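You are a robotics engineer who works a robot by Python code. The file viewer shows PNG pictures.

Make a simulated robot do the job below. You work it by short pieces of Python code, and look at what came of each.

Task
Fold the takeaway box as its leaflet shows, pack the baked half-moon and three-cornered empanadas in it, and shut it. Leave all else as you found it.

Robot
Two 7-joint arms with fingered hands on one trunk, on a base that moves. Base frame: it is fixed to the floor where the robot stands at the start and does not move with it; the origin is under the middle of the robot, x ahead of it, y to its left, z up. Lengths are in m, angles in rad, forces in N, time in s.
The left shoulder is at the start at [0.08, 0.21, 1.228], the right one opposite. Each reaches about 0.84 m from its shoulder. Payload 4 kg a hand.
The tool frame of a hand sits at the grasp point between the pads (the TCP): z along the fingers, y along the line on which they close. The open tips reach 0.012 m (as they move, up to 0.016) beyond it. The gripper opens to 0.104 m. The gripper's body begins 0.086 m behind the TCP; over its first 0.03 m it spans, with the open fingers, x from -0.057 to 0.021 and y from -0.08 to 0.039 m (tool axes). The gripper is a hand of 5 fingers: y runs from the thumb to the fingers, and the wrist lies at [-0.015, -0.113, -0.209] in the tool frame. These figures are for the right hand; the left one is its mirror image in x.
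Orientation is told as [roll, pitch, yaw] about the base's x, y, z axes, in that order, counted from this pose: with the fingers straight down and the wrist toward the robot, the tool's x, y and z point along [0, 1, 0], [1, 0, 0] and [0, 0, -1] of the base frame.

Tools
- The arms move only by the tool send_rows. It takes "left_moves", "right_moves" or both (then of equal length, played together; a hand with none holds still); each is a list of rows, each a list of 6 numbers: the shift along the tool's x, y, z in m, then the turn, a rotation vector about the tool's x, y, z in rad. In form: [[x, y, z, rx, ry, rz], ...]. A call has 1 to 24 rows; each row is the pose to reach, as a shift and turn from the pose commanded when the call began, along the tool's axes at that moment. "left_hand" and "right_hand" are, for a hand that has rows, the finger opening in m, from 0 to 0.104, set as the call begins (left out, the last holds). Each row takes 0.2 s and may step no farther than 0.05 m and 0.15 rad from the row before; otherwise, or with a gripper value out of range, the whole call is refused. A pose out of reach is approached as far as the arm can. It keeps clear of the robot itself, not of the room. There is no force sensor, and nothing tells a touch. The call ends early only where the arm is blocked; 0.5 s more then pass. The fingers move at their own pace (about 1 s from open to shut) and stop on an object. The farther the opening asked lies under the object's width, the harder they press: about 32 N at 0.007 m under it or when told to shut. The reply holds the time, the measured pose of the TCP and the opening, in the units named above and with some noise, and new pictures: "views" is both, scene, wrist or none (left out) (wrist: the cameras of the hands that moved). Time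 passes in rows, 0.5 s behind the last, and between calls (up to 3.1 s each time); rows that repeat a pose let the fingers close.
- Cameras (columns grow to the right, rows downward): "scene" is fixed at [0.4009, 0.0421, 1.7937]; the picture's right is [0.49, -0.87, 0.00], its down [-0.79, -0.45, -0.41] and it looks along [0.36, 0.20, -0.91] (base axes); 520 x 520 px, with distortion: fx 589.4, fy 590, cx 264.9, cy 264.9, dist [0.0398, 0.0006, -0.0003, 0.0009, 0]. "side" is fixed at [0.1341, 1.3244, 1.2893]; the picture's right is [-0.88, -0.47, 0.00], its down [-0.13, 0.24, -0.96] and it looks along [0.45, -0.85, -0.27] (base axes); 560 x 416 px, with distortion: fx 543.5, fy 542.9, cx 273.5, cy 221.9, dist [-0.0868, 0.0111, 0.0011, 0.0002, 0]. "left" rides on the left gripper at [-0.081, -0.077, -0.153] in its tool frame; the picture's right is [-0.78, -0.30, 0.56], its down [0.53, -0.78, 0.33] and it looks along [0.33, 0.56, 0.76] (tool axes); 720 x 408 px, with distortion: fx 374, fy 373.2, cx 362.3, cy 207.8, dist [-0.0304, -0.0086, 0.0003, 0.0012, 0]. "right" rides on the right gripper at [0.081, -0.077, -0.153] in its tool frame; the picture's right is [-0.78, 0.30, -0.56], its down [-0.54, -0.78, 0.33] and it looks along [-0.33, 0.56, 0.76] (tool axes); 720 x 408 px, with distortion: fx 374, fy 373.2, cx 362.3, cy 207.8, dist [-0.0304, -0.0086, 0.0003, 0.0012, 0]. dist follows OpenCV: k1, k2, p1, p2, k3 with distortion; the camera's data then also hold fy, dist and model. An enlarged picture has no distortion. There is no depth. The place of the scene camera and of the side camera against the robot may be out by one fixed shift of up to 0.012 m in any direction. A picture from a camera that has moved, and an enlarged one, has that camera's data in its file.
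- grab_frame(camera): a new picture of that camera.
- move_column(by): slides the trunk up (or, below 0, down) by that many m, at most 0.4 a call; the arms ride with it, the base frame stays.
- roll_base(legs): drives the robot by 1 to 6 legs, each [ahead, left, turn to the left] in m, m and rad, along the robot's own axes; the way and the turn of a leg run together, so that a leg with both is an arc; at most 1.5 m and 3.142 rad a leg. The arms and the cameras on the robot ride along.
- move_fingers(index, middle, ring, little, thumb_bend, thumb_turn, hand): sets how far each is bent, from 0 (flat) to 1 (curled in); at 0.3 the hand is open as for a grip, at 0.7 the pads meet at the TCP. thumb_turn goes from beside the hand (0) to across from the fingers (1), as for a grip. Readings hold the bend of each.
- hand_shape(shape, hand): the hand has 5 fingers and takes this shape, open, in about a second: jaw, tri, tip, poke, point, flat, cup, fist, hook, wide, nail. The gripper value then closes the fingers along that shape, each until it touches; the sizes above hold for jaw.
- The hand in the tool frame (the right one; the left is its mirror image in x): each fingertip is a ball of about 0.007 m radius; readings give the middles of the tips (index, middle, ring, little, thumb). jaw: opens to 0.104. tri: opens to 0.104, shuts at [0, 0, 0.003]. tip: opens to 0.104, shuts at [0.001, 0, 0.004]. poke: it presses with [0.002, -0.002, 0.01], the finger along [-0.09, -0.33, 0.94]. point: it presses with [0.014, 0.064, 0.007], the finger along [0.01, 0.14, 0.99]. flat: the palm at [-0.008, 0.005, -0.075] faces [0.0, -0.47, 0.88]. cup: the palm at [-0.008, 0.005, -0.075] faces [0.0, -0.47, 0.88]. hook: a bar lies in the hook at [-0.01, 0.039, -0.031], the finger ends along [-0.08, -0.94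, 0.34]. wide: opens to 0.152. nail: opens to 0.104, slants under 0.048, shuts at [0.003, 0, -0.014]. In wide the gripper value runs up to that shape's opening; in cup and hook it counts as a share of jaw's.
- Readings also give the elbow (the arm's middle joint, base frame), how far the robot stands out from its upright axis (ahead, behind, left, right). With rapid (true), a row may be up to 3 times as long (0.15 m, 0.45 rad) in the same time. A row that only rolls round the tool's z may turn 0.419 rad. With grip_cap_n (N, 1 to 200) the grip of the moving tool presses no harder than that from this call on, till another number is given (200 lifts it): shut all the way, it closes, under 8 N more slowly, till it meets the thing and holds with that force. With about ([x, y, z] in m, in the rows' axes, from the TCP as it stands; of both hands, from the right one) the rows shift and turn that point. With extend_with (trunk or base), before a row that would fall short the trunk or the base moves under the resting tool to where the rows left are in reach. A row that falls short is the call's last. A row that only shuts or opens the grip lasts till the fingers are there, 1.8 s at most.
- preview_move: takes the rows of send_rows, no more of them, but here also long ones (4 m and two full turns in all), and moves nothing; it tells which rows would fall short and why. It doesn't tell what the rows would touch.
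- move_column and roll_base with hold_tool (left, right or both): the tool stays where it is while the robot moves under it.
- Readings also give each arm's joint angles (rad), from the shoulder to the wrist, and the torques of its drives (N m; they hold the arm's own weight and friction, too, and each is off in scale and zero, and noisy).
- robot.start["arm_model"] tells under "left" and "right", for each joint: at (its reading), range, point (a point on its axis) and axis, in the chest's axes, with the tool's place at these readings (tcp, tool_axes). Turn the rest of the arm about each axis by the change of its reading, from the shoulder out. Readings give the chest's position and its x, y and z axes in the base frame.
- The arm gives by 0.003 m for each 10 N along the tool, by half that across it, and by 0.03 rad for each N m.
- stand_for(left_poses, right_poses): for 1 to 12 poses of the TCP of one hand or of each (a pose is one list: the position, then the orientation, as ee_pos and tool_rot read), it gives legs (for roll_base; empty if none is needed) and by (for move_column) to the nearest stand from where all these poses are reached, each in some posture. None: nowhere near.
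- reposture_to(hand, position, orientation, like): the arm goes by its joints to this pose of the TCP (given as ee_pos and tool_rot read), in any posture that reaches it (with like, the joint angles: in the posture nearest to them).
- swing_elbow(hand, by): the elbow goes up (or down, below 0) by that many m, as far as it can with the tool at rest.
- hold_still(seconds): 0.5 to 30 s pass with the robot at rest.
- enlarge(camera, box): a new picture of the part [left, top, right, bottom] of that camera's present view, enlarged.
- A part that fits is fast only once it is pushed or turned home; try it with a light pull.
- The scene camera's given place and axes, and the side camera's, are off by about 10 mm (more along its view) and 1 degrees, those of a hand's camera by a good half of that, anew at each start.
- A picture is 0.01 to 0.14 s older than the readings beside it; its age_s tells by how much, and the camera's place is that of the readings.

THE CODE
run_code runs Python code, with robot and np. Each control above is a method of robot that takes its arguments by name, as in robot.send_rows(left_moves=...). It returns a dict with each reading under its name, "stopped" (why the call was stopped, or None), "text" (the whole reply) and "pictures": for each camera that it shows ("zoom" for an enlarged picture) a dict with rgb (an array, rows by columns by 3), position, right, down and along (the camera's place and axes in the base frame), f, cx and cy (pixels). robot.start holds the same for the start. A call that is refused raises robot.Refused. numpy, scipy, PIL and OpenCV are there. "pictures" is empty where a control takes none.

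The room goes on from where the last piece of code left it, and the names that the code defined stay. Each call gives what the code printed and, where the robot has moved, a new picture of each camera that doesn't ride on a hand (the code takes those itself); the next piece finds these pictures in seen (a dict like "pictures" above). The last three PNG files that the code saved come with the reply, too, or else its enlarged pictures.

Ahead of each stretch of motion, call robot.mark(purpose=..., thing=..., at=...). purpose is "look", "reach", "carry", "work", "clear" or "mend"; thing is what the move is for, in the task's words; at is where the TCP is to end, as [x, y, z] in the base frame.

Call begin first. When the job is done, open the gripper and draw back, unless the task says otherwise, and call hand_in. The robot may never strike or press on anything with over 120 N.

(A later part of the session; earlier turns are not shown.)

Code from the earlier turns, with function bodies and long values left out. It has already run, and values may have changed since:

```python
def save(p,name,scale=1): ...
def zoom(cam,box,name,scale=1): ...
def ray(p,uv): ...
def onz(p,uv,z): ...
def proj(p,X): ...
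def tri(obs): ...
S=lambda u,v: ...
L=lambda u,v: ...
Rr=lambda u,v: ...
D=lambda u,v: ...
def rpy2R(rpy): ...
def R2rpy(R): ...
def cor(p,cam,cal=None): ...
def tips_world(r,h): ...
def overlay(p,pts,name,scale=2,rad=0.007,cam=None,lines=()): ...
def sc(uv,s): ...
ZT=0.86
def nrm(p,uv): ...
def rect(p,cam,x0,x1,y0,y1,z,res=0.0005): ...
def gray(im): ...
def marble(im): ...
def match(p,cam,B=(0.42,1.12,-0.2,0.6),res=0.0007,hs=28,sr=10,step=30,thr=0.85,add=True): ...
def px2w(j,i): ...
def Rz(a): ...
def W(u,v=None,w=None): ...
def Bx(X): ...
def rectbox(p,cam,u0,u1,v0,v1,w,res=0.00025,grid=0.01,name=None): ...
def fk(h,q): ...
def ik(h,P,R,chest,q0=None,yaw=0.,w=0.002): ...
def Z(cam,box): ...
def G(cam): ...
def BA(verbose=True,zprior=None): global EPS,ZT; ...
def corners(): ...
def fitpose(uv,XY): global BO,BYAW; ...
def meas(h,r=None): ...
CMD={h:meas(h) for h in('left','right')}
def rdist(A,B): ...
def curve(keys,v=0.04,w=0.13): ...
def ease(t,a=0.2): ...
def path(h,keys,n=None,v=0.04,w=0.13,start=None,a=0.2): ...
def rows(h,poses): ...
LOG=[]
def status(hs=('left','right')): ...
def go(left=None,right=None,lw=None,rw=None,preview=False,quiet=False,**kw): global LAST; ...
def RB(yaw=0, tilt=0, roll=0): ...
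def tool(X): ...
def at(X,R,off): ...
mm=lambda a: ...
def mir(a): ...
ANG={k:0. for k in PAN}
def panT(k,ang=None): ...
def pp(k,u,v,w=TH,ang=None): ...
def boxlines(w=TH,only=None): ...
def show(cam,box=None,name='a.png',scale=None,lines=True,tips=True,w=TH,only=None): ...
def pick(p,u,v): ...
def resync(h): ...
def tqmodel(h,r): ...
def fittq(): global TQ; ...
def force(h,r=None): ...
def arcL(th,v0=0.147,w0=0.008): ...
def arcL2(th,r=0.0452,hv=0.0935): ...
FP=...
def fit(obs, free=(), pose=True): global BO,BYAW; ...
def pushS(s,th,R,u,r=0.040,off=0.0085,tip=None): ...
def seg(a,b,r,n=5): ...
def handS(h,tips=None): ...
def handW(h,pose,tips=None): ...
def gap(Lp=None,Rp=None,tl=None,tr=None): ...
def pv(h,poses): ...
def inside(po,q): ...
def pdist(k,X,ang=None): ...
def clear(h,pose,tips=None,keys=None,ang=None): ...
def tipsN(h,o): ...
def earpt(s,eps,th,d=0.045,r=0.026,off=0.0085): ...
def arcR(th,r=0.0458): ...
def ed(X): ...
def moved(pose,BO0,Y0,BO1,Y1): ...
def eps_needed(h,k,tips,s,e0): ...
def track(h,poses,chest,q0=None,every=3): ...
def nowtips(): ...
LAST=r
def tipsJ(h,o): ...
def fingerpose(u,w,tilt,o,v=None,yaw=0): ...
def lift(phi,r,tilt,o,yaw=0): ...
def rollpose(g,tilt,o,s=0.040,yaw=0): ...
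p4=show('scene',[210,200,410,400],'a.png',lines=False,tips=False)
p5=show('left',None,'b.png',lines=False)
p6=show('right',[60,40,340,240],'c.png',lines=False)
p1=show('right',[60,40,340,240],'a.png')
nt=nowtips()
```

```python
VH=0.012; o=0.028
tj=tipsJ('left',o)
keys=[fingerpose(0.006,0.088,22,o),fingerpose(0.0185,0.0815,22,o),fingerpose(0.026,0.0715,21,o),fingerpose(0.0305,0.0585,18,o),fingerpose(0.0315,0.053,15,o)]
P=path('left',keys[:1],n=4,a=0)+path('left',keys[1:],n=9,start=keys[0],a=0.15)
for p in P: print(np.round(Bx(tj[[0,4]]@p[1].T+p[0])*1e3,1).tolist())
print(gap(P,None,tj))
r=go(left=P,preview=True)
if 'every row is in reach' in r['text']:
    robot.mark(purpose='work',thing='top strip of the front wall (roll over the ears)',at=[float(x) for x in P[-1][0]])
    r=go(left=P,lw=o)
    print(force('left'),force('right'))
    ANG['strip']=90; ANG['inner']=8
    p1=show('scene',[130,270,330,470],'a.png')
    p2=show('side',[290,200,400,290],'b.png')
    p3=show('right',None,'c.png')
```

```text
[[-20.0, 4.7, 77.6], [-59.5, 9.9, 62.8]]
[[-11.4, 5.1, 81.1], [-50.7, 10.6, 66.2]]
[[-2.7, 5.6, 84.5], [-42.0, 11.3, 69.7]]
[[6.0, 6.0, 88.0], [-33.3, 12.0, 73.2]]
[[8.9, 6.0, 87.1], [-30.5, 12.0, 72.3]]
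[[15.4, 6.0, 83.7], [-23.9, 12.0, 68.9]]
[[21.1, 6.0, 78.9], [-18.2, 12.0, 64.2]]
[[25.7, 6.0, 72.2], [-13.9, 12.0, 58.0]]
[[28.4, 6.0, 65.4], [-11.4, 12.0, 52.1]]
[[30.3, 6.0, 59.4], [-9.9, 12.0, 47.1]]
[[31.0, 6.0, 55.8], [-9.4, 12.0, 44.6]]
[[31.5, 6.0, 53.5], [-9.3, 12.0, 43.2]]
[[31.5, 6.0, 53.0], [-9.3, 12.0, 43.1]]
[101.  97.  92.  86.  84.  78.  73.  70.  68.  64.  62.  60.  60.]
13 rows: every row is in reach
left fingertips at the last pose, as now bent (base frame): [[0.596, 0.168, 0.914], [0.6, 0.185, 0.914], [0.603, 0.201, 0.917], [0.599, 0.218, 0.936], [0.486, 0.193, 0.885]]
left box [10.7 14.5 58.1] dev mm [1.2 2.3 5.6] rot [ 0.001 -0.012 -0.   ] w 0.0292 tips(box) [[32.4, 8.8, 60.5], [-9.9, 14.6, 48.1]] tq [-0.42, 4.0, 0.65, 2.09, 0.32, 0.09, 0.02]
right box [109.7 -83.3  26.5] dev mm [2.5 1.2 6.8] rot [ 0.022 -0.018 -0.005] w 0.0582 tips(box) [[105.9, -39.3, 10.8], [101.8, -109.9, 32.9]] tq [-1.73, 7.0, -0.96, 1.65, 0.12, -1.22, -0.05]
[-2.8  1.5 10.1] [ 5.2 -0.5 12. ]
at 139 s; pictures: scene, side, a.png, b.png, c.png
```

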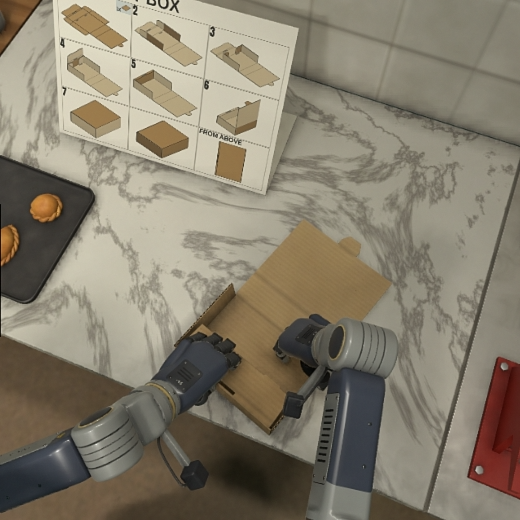

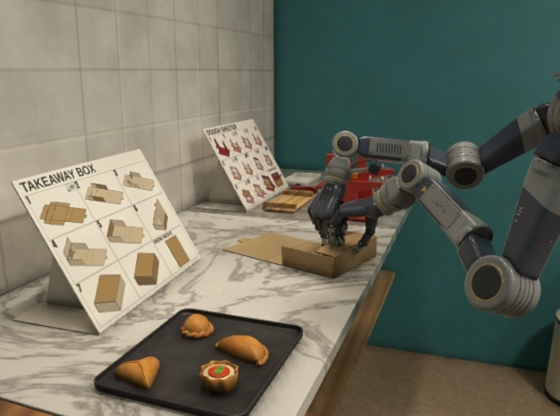

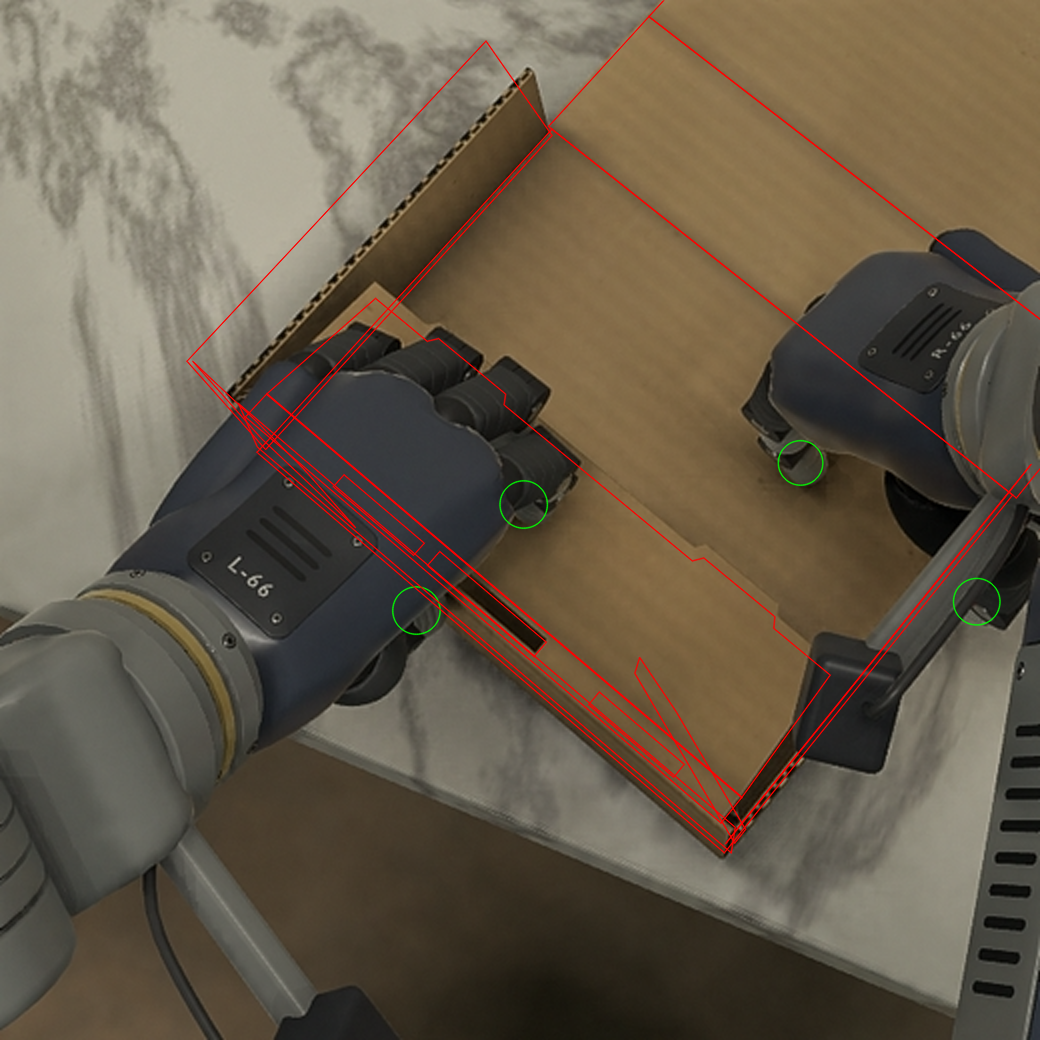

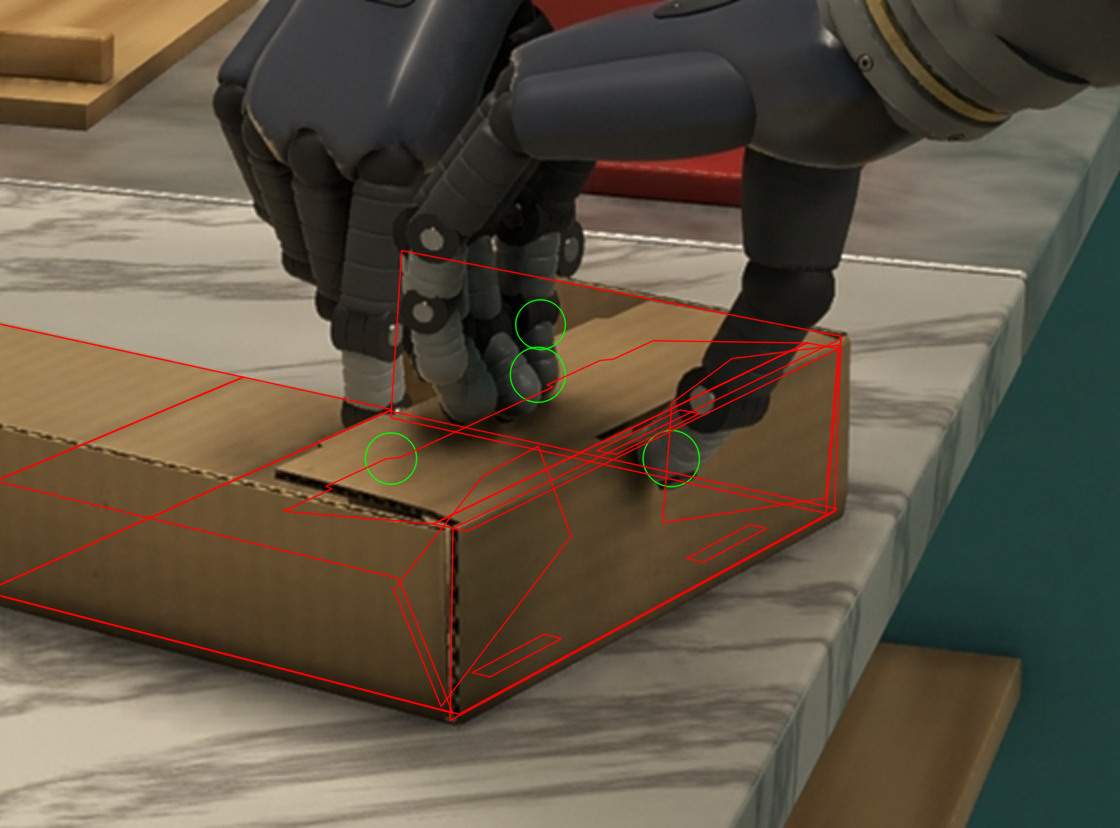

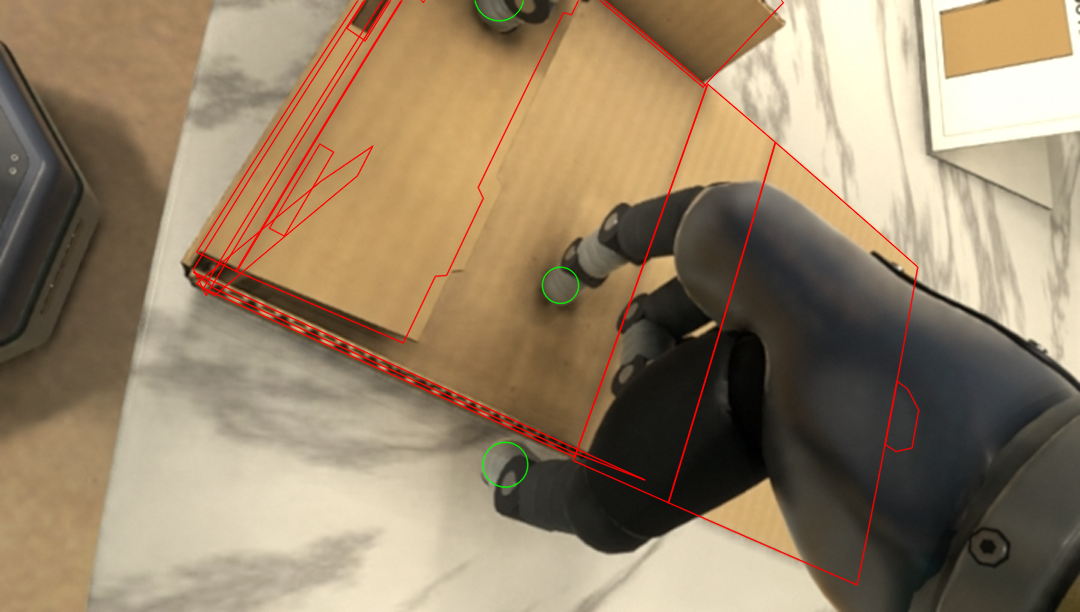

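```python
p1=show('scene',[165,300,235,370],'a.png',lines=False,tips=False)
p2=show('side',[305,228,355,268],'b.png',lines=False,tips=False)
p3=show('left',None,'c.png',lines=False)
```

```text
at 139 s; pictures: a.png, b.png, c.png
```

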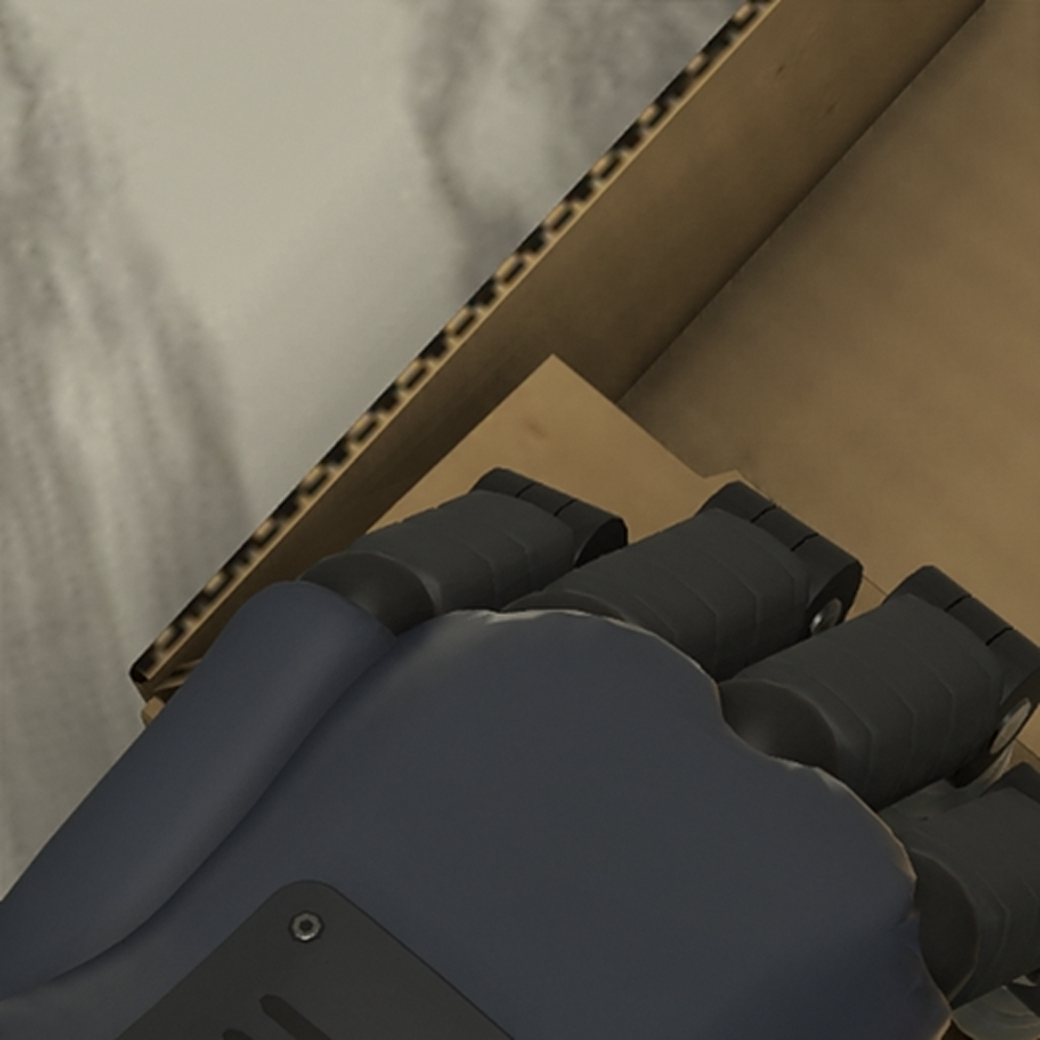

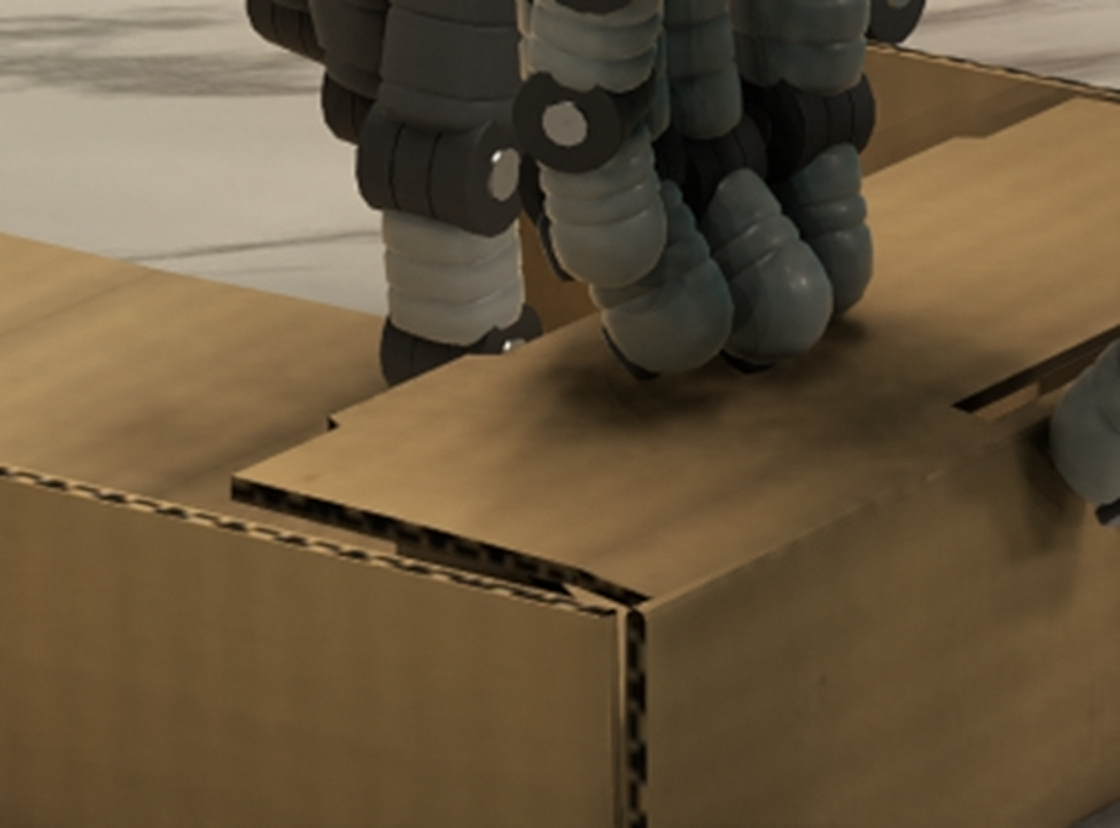

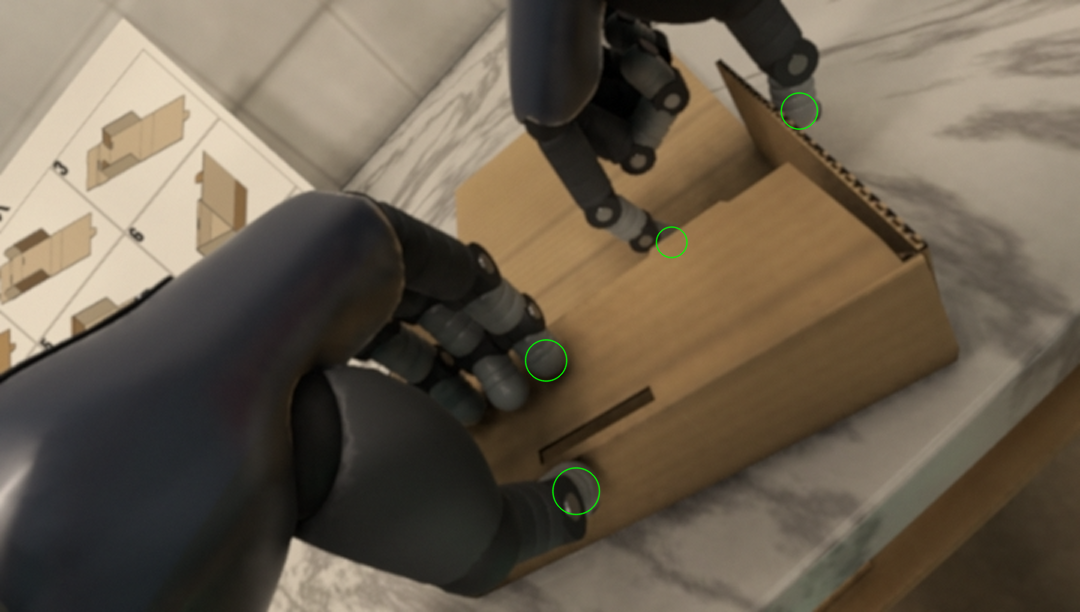

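```python
ANG.update(sL=86,strip=78,inner=12)
fit([(p1,{'sLf':(146,680),'innerL':(553,354,0)}),(p2,{'innerL':(232,477,0),'sLf':(615,612,0)}),(p3,{'innerR':(789,164,0),'sRb':(716,62),'frontR':(922,252,0)})],free=('sL','sR','strip','inner'),pose=False)
o_,v_=ray(*pick(p2,397,547))
for e in range(95,140,5):
    A={**ANG,'eL':e}; a=pp('eL',-0.056,0.0995,0.003,A); b=pp('eL',-0.056,0.132,0.003,A)
    d=[np.linalg.norm(np.cross(x-o_,v_)) for x in np.linspace(a,b,30)]
    print(e,round(min(d)*1e3,1),np.argmin(d),np.round(Bx(pp('eL',-0.036,0.142,0.0015,A))*1e3,1))
```

```text
box [0.5301 0.1731 0.8497] -9.58 {'sL': np.float64(84.6), 'sR': np.float64(85.8), 'eL': np.float64(84.5), 'eR': np.float64(108.8), 'front': np.float64(90.8), 'strip': np.float64(87.0), 'inner': np.float64(1.9)} res {'sLf': 1.3, 'innerL': 1.4, 'innerR': 0.6, 'sRb': 0.3, 'frontR': 1.7}
95 49.1 28 [ 5.9 62.2 50.9]
100 44.5 27 [ 9.2 62.6 50.9]
105 39.7 27 [12.5 63.3 50.8]
110 34.8 26 [15.7 64.4 50.7]
115 29.7 26 [18.8 65.6 50.6]
120 24.6 26 [21.8 67.2 50.5]
125 19.5 26 [24.6 69.  50.3]
130 14.5 26 [27.2 71.  50.1]
135 9.4 26 [29.7 73.3 49.9]
at 139 s; pictures: none, as the robot has not moved
```

```python
for uv in [(397,547),(480,560),(570,585),(598,603)]:
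    o_,v_=ray(*pick(p2,*uv)); print(uv,[np.round(Bx(o_+v_*((ZT+w-o_[2])/v_[2]))*1e3).tolist() for w in (0.05,0.045,0.035,0.02,0.003)])
from PIL import Image
q=Z('side',[316,248,338,260]); a=q['rgb'].astype(float); a=np.clip((a/a.max())**0.6*255,0,255).astype('uint8'); Image.fromarray(a).resize((a.shape[1]*2,a.shape[0]*2),Image.BICUBIC).save('a.png')
q=Z('right',[110,140,230,220]); a=q['rgb'].astype(float); a=np.clip((a/a.max())**0.6*255,0,255).astype('uint8'); Image.fromarray(a).resize((a.shape[1]*3//2,a.shape[0]*3//2),Image.BICUBIC).save('b.png')
q=Z('scene',[205,370,250,415]); a=q['rgb'].astype(float); a=np.clip((a/a.max())**0.5*255,0,255).astype('uint8'); Image.fromarray(a).resize((a.shape[1]*2,a.shape[0]*2),Image.BICUBIC).save('c.png')
```

```text
(397, 547) [[33.0, 95.0, 50.0], [41.0, 83.0, 45.0], [57.0, 58.0, 35.0], [81.0, 20.0, 20.0], [108.0, -22.0, 3.0]]
(480, 560) [[24.0, 93.0, 50.0], [31.0, 81.0, 45.0], [47.0, 56.0, 35.0], [71.0, 19.0, 20.0], [97.0, -24.0, 3.0]]
(570, 585) [[12.0, 95.0, 50.0], [19.0, 82.0, 45.0], [35.0, 57.0, 35.0], [58.0, 20.0, 20.0], [84.0, -23.0, 3.0]]
(598, 603) [[6.0, 98.0, 50.0], [14.0, 85.0, 45.0], [29.0, 60.0, 35.0], [52.0, 23.0, 20.0], [78.0, -19.0, 3.0]]
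at 139 s; pictures: a.png, b.png, c.png
```

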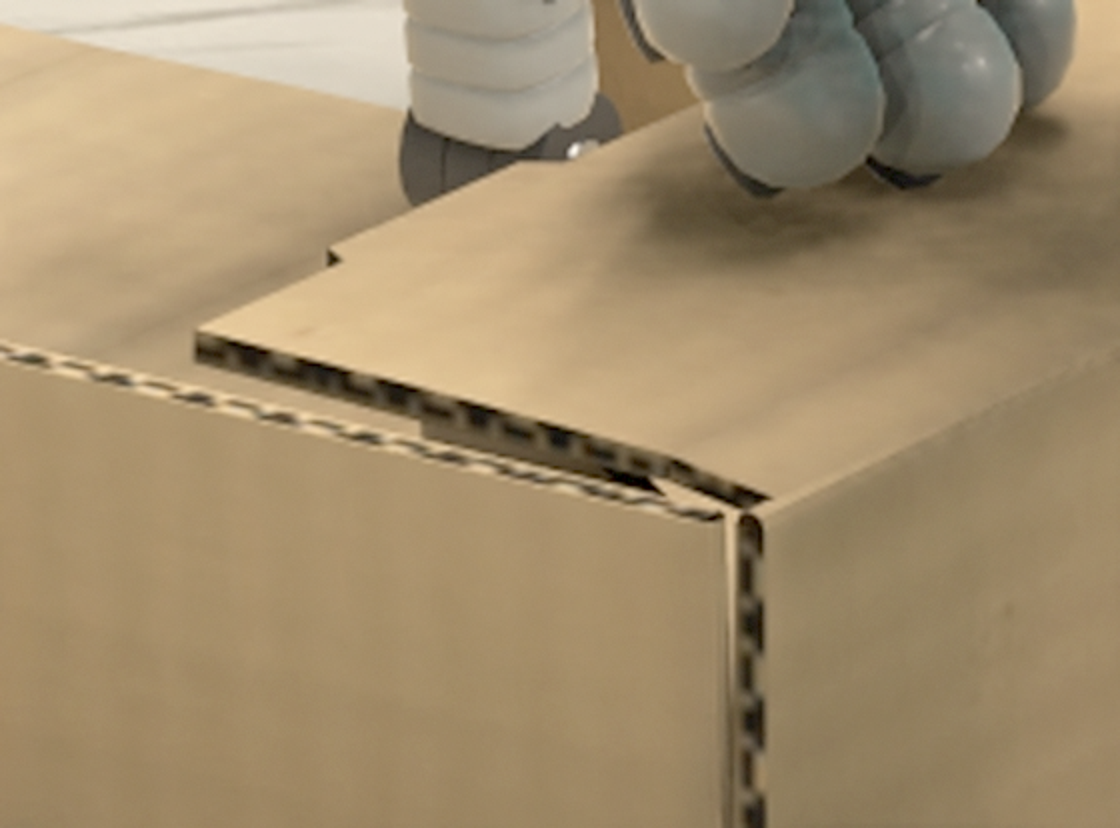

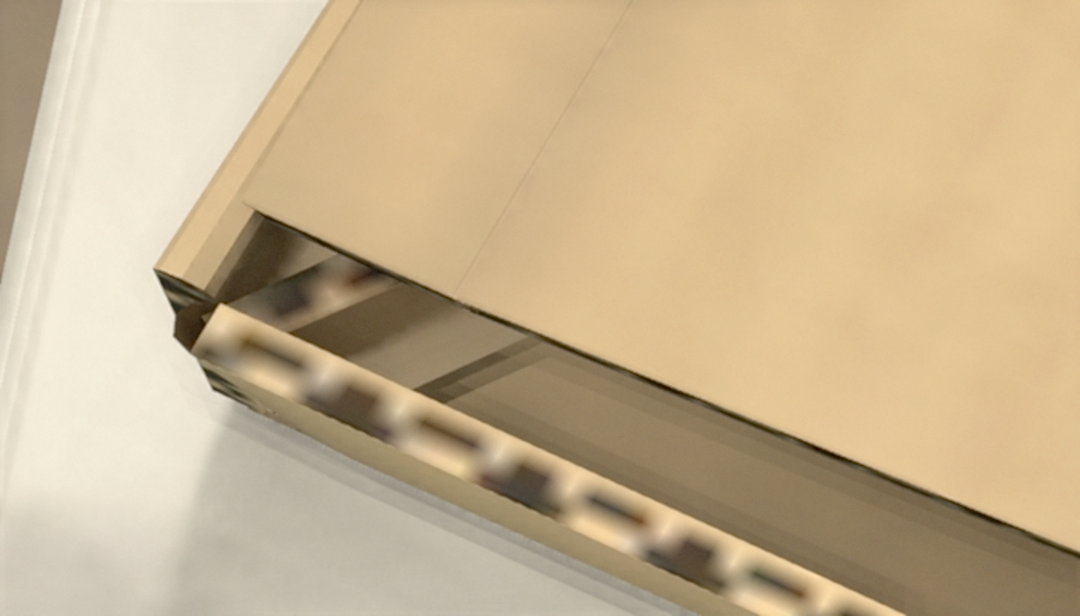

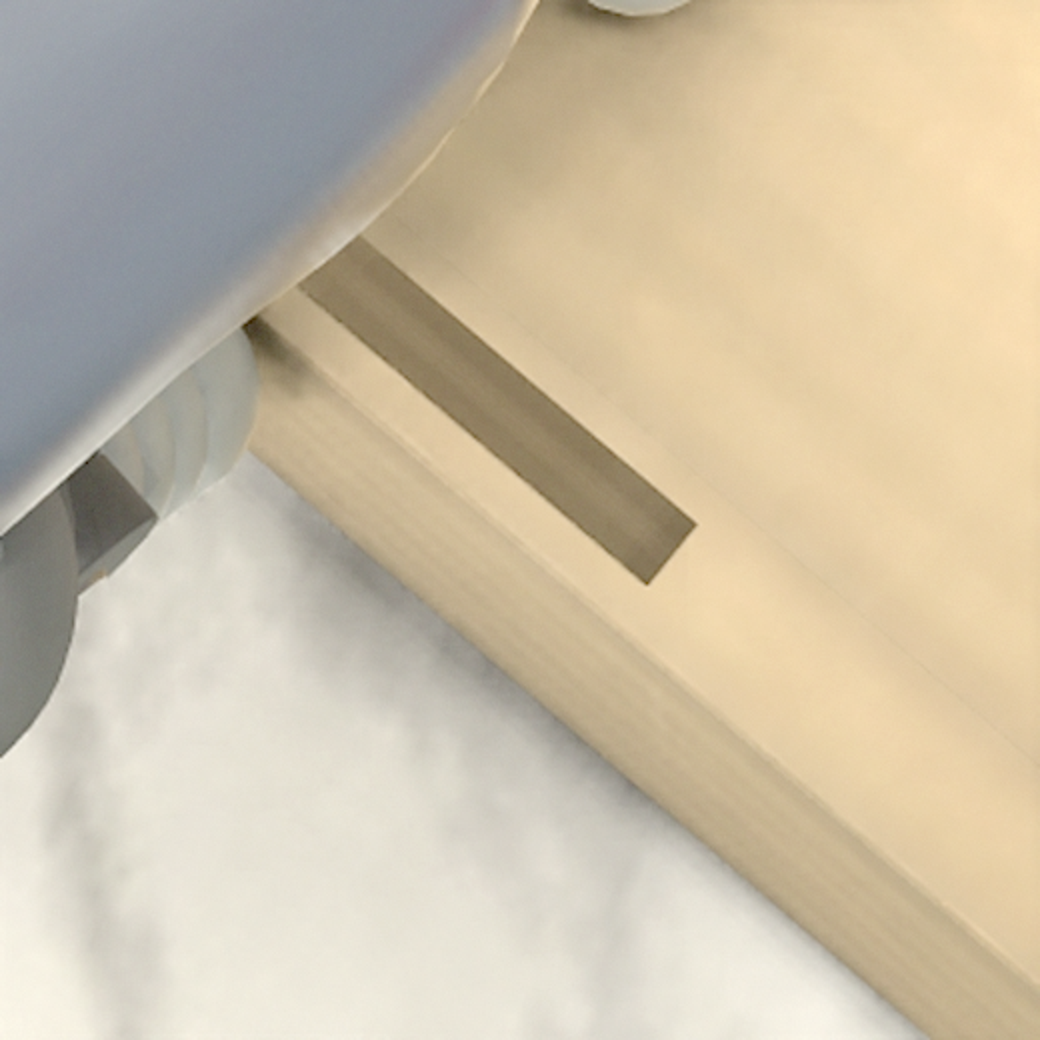

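```python
ANG['eL']=145
pr=show('right',[330,100,490,230],'a.png',lines=False,tips=False)
pl=show('left',[340,80,500,200],'b.png',lines=False,tips=False)
tr=np.array(LAST['right_fingertips'])
for yaw in (84,95,105):
    R=RB(yaw,22); p=at(W(0.115,0.108,0.030),R,tr[0])
    print(yaw,np.round(Bx(tr[[0,4]]@R.T+p[0])*1e3,1).tolist(),gap(None,[p]),clear('right',p,tr,['sL','sR','inner','base'])); pv('right',[p])
```

```text
84 [[115.0, 108.0, 30.0], [110.1, 38.7, 4.4]] [30.] {'sL': -8.1, 'sR': 47.0, 'inner': 41.9, 'base': -6.1}
right every row is in reach
95 [[115.0, 108.0, 30.0], [123.4, 39.0, 4.4]] [55.] {'sL': -8.1, 'sR': 49.6, 'inner': 52.2, 'base': -6.1}
right right hand would fall short: row 1 (row 1: joint 4 at its end (1 is at the shoulder); short by 0.028 m and 0.122 rad; the last pose is in reach with the trunk moved by -0.1 m; with extend_with the robot looks for a place from which the rows are in reach)
105 [[115.0, 108.0, 30.0], [135.3, 41.5, 4.4]] [69.] {'sL': -7.9, 'sR': 59.7, 'inner': 54.1, 'base': -6.1}
right right hand would fall short: row 1 (row 1: joint 4 at its end (1 is at the shoulder); short by 0.068 m and 0.349 rad; no clear posture reaches the last pose from here; it does with the base 0.1 m ahead and 0.0 to the left and the trunk moved by -0.15; with extend_with the robot looks for a place from which the rows are in reach)
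at 139 s; pictures: scene, side, a.png, b.png
```

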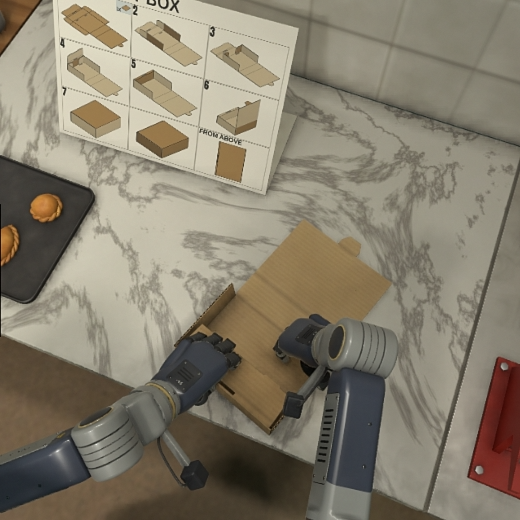

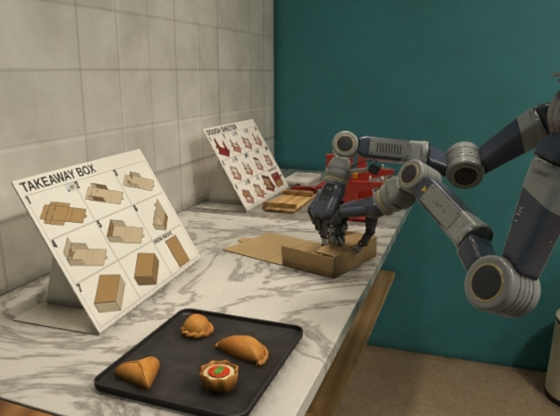

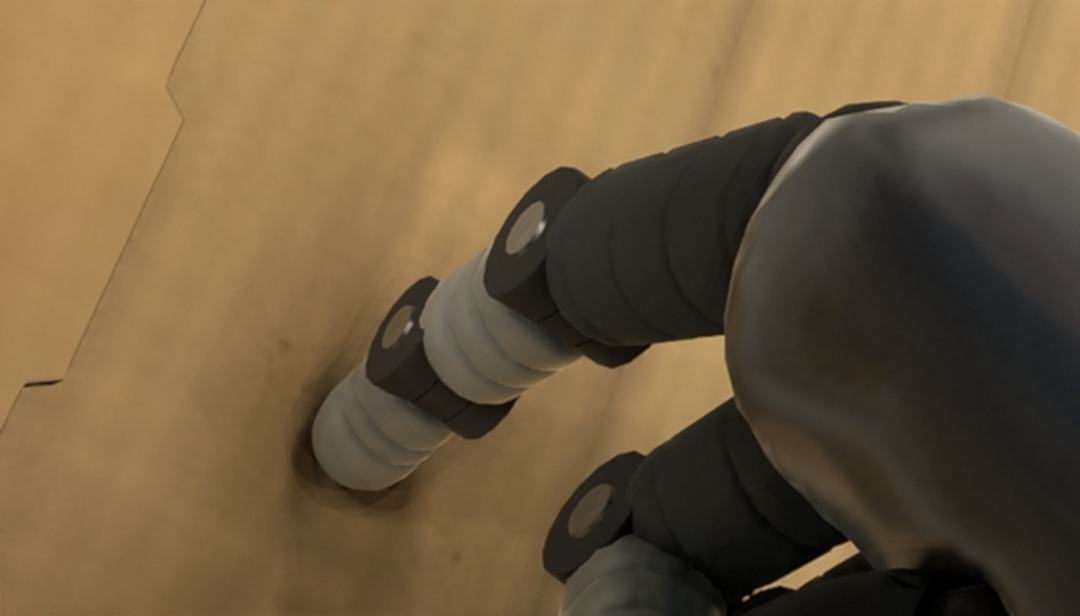

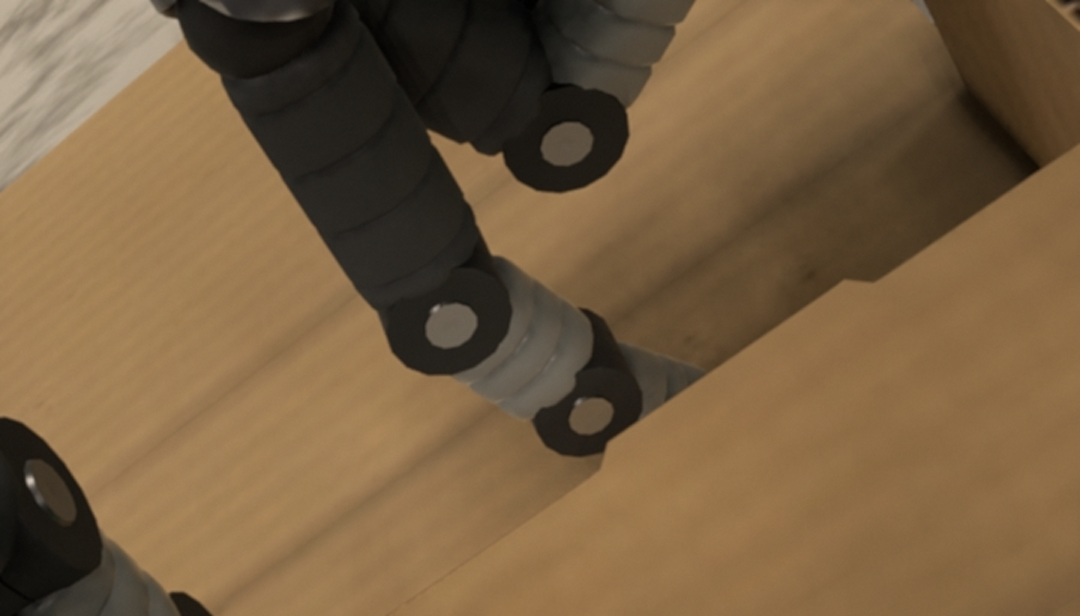

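```python
Pm,Rm=meas('right')
for n,a,b in [('pip',(525,228),(451,326)),('dip',(398,326),(591,415))]:
    X,res=tri([pick(pr,*a),pick(pl,*b)]); print(n,np.round((X-Pm)@Rm*1e3,1),res)
print(tr)
for yaw in (84,88):
  for t in (18,22):
    for u in (0.105,0.12):
        R=RB(yaw,t); p=at(W(u,0.108,0.030),R,tr[0]); q=at(W(u,0.108,0.070),R,tr[0])
        print(yaw,t,u,gap(None,[q,p]),end=' '); pv('right',[q,p])
```

```text
pip [ 17.   46.9 -37.8] [0.00030329172745571916, 0.00030329172745574307]
dip [ 15.4  48.5 -12.4] [0.0001736793627361896, 0.00017367936273618312]
[[ 0.0079  0.0461  0.0034]
 [-0.0087 -0.0037 -0.0556]
 [-0.0241 -0.0052 -0.0639]
 [-0.0372 -0.0055 -0.0689]
 [ 0.0055 -0.0279  0.0011]]
84 18 0.105 [42. 23.] right every row is in reach
84 18 0.12 [45. 26.] right every row is in reach
84 22 0.105 [42. 29.] right every row is in reach
84 22 0.12 [44. 31.] right every row is in reach
88 18 0.105 [49. 31.] right every row is in reach
88 18 0.12 [53. 35.] right every row is in reach
88 22 0.105 [48. 36.] right every row is in reach
88 22 0.12 [52. 40.] right every row is in reach
at 139 s; pictures: scene, side
```

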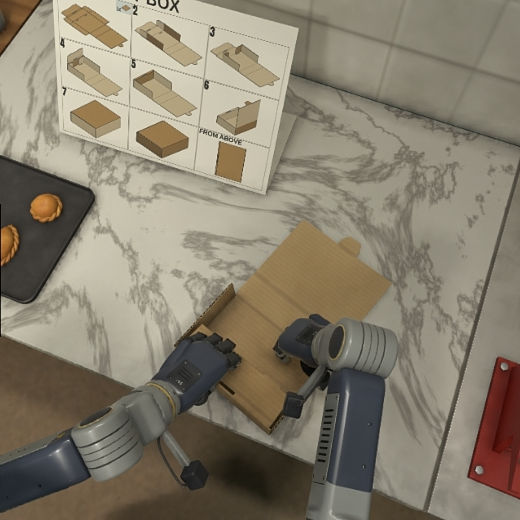

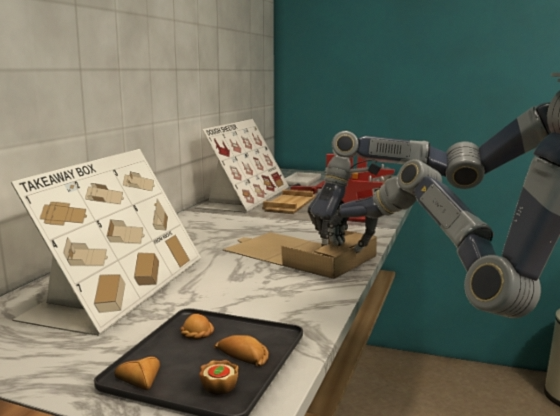

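```python
TI=np.array([0.007,0.0455,0.0035]); trr=tr.copy(); trr[0]=TI; trr[4]=[0.0055,-0.0285,0.0013]
K=lambda u,v,w,yaw,t: at(W(u/1e3,v/1e3,w/1e3),RB(yaw,t),TI)
keys=[K(107,-40,42,85,-16),K(112,15,70,86,-3),K(116,100,76,88,17),K(116,117,61,88,21)]
keys2=[K(116,116,45,88,21),K(116,111.2,35.5,88,21),K(116,110.2,28.5,88,21)]
PR=path('right',keys+keys2[:1],v=0.03,w=0.11,a=0.2); PR+=path('right',keys2[1:],n=5,start=PR[-1],a=0.1)
for p in PR: print(np.round(Bx(trr[[0,4]]@p[1].T+p[0])*1e3).tolist(),clear('right',p,trr,['sL','sR','inner','base']))
print(gap(None,PR,None,trr))
r=go(right=PR,preview=True)
```

```text
[[104.0, -42.0, 12.0], [100.0, -112.0, 36.0]] {'sL': 123.5, 'sR': -2.9, 'inner': 35.8, 'base': 2.4}
[[106.0, -41.0, 36.0], [101.0, -111.0, 59.0]] {'sL': 125.6, 'sR': 5.8, 'inner': 40.1, 'base': 26.3}
[[109.0, -29.0, 53.0], [104.0, -100.0, 72.0]] {'sL': 117.5, 'sR': 14.3, 'inner': 44.5, 'base': 43.3}
[[111.0, 4.0, 67.0], [107.0, -70.0, 77.0]] {'sL': 90.0, 'sR': 31.1, 'inner': 47.1, 'base': 57.1}
[[113.0, 32.0, 73.0], [110.0, -42.0, 74.0]] {'sL': 64.0, 'sR': 53.1, 'inner': 48.2, 'base': 62.8}
[[115.0, 60.0, 76.0], [112.0, -14.0, 68.0]] {'sL': 40.1, 'sR': 78.4, 'inner': 51.6, 'base': 58.0}
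[[116.0, 86.0, 77.0], [114.0, 13.0, 61.0]] {'sL': 22.5, 'sR': 94.8, 'inner': 52.0, 'base': 50.9}
[[116.0, 110.0, 72.0], [115.0, 39.0, 49.0]] {'sL': 15.8, 'sR': 95.8, 'inner': 48.9, 'base': 38.6}
[[116.0, 117.0, 53.0], [115.0, 47.0, 28.0]] {'sL': 8.0, 'sR': 75.7, 'inner': 46.8, 'base': 18.0}
[[116.0, 116.0, 45.0], [115.0, 46.0, 21.0]] {'sL': 4.2, 'sR': 68.2, 'inner': 47.7, 'base': 10.0}
[[116.0, 114.0, 42.0], [115.0, 44.0, 18.0]] {'sL': 2.1, 'sR': 65.2, 'inner': 48.3, 'base': 7.5}
[[116.0, 112.0, 39.0], [115.0, 42.0, 15.0]] {'sL': -1.7, 'sR': 61.2, 'inner': 49.3, 'base': 4.0}
[[116.0, 111.0, 35.0], [115.0, 41.0, 11.0]] {'sL': -4.9, 'sR': 57.4, 'inner': 49.5, 'base': 0.4}
[[116.0, 110.0, 31.0], [115.0, 41.0, 7.0]] {'sL': -5.5, 'sR': 53.7, 'inner': 49.1, 'base': -3.5}
[[116.0, 110.0, 28.0], [115.0, 40.0, 4.0]] {'sL': -5.5, 'sR': 50.9, 'inner': 48.9, 'base': -6.5}
[59. 63. 60. 58. 61. 62. 64. 50. 35. 32. 33. 34. 34. 34. 34.]
15 rows: every row is in reach
right fingertips at the last pose, as now bent (base frame): [[0.662, 0.263, 0.878], [0.664, 0.194, 0.915], [0.68, 0.186, 0.922], [0.691, 0.181, 0.927], [0.65, 0.194, 0.853]]
at 139 s; pictures: scene, side
```

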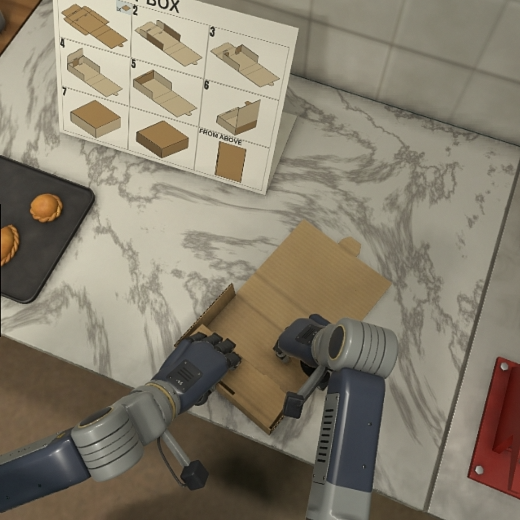

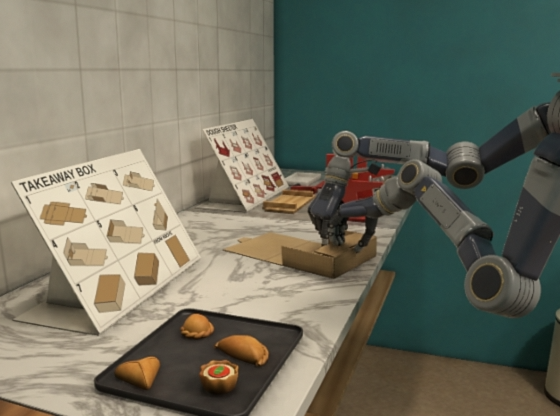

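```python
robot.mark(purpose='mend',thing='left side wall of the box (hold upright to free its ear)',at=[float(x) for x in PR[-1][0]])
up=path('left',[fingerpose(0.0305,0.0635,17,o)],n=3,a=0.2)
r=go(left=[CMD['left']]*len(PR)+up,right=PR)
print(force('left'),force('right'))
ANG.update(sL=88.5,strip=80,inner=0,eL=100)
p1=show('scene',[130,240,330,440],'a.png')
p2=show('side',[305,225,360,270],'b.png',lines=False,tips=False)
p3=show('right',None,'c.png',lines=False)
```

```text
left box [ 8.7 13.8 63.5] dev mm [0.  1.9 1.3] rot [0.004 0.001 0.003] w 0.0287 tips(box) [[29.9, 7.7, 65.7], [-11.7, 13.9, 53.1]] tq [-0.21, 5.33, 1.54, 5.27, -0.36, 0.69, -0.04]
right box [126.   69.7  26.2] dev mm [ 5.   2.7 10.8] rot [-0.004 -0.007  0.   ] w 0.0641 tips(box) [[122.1, 114.7, 38.1], [117.9, 39.5, 12.2]] tq [0.31, 5.64, -2.01, -0.55, -1.94, -0.29, -0.18]
[ 0.5 -0.2  1.9] [ 1.5  1.6 16.5]
at 144 s; pictures: scene, side, a.png, b.png, c.png
```

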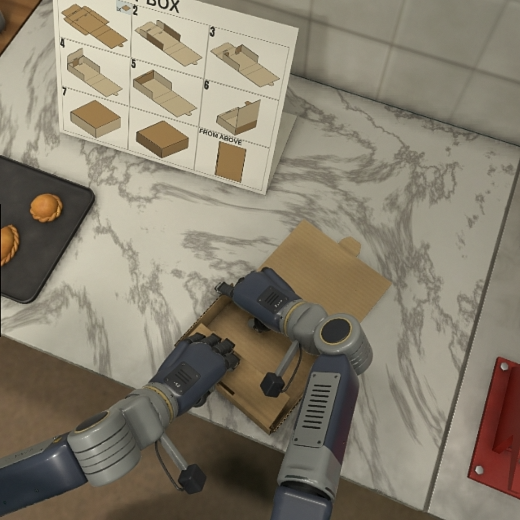

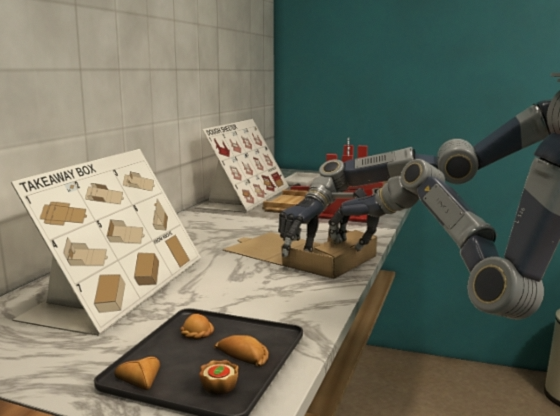

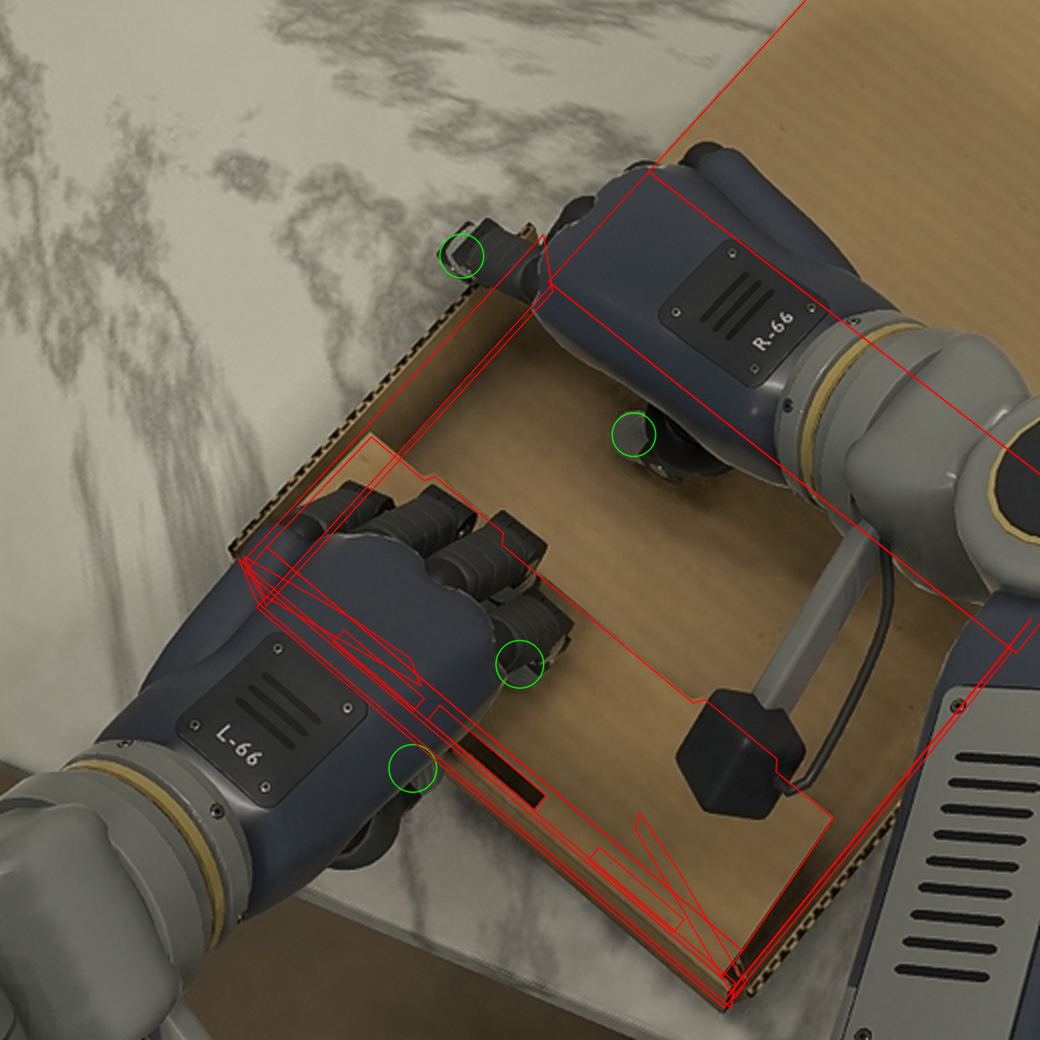

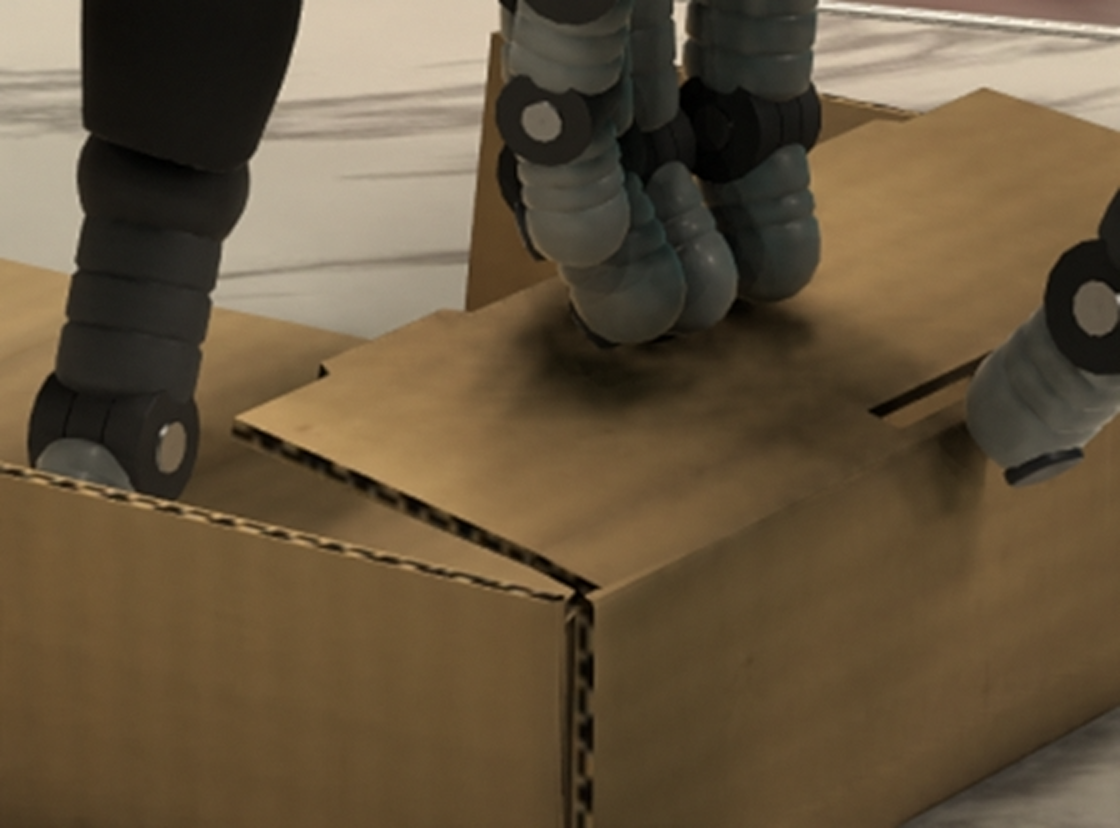

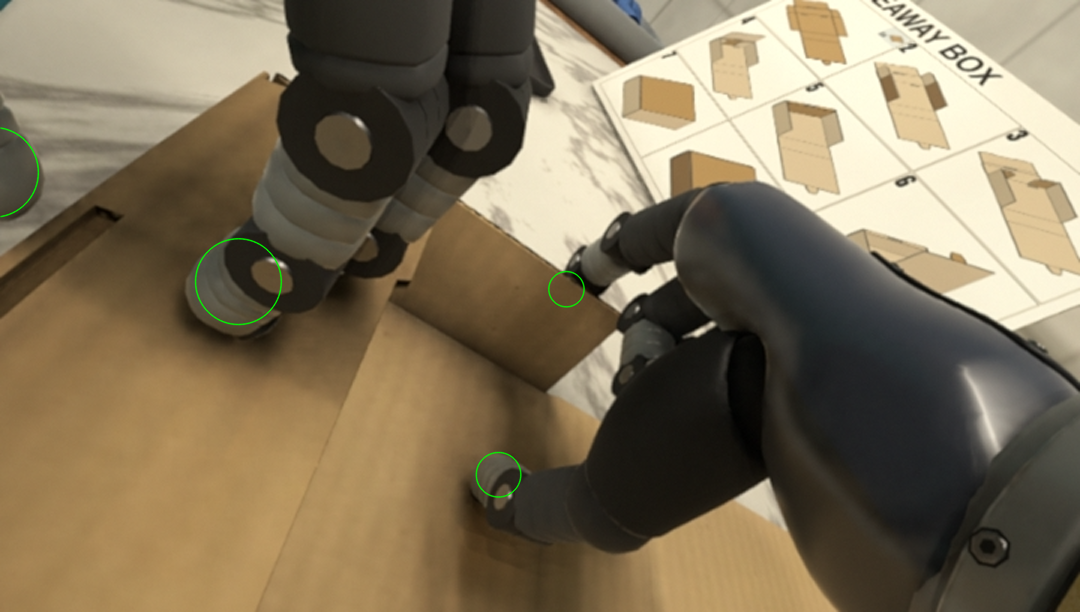

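```python
q1=show('scene',[250,385,305,440],'a.png',lines=False,tips=False)
q2=show('left',[500,90,680,250],'b.png',lines=False,tips=False)
q3=show('right',[130,10,290,130],'c.png',lines=False,tips=False)
fit([(p1,{'sLf':(237,551),'innerL':(370,432,0),'innerR':(833,818,0),'sRf':(749,990),'frontR':(723,1010,0),'sLb':(533,226)}),(p2,{'innerL':(233,420,0),'sLf':(572,602,0),'innerR':(982,87,0),'sRb':(493,33)})],free=('sL','sR','strip','inner','front'),pose=False)
```

```text
box [0.5301 0.1731 0.8497] -9.58 {'sL': np.float64(84.8), 'sR': np.float64(80.8), 'eL': 100, 'eR': np.float64(108.8), 'front': np.float64(90.0), 'strip': np.float64(79.5), 'inner': np.float64(1.9)} res {'sLf': 2.0, 'innerL': 1.6, 'innerR': 1.1, 'sRf': 0.6, 'frontR': 5.0, 'sLb': 1.1, 'sRb': 0.6}
at 144 s; pictures: a.png, b.png, c.png
```

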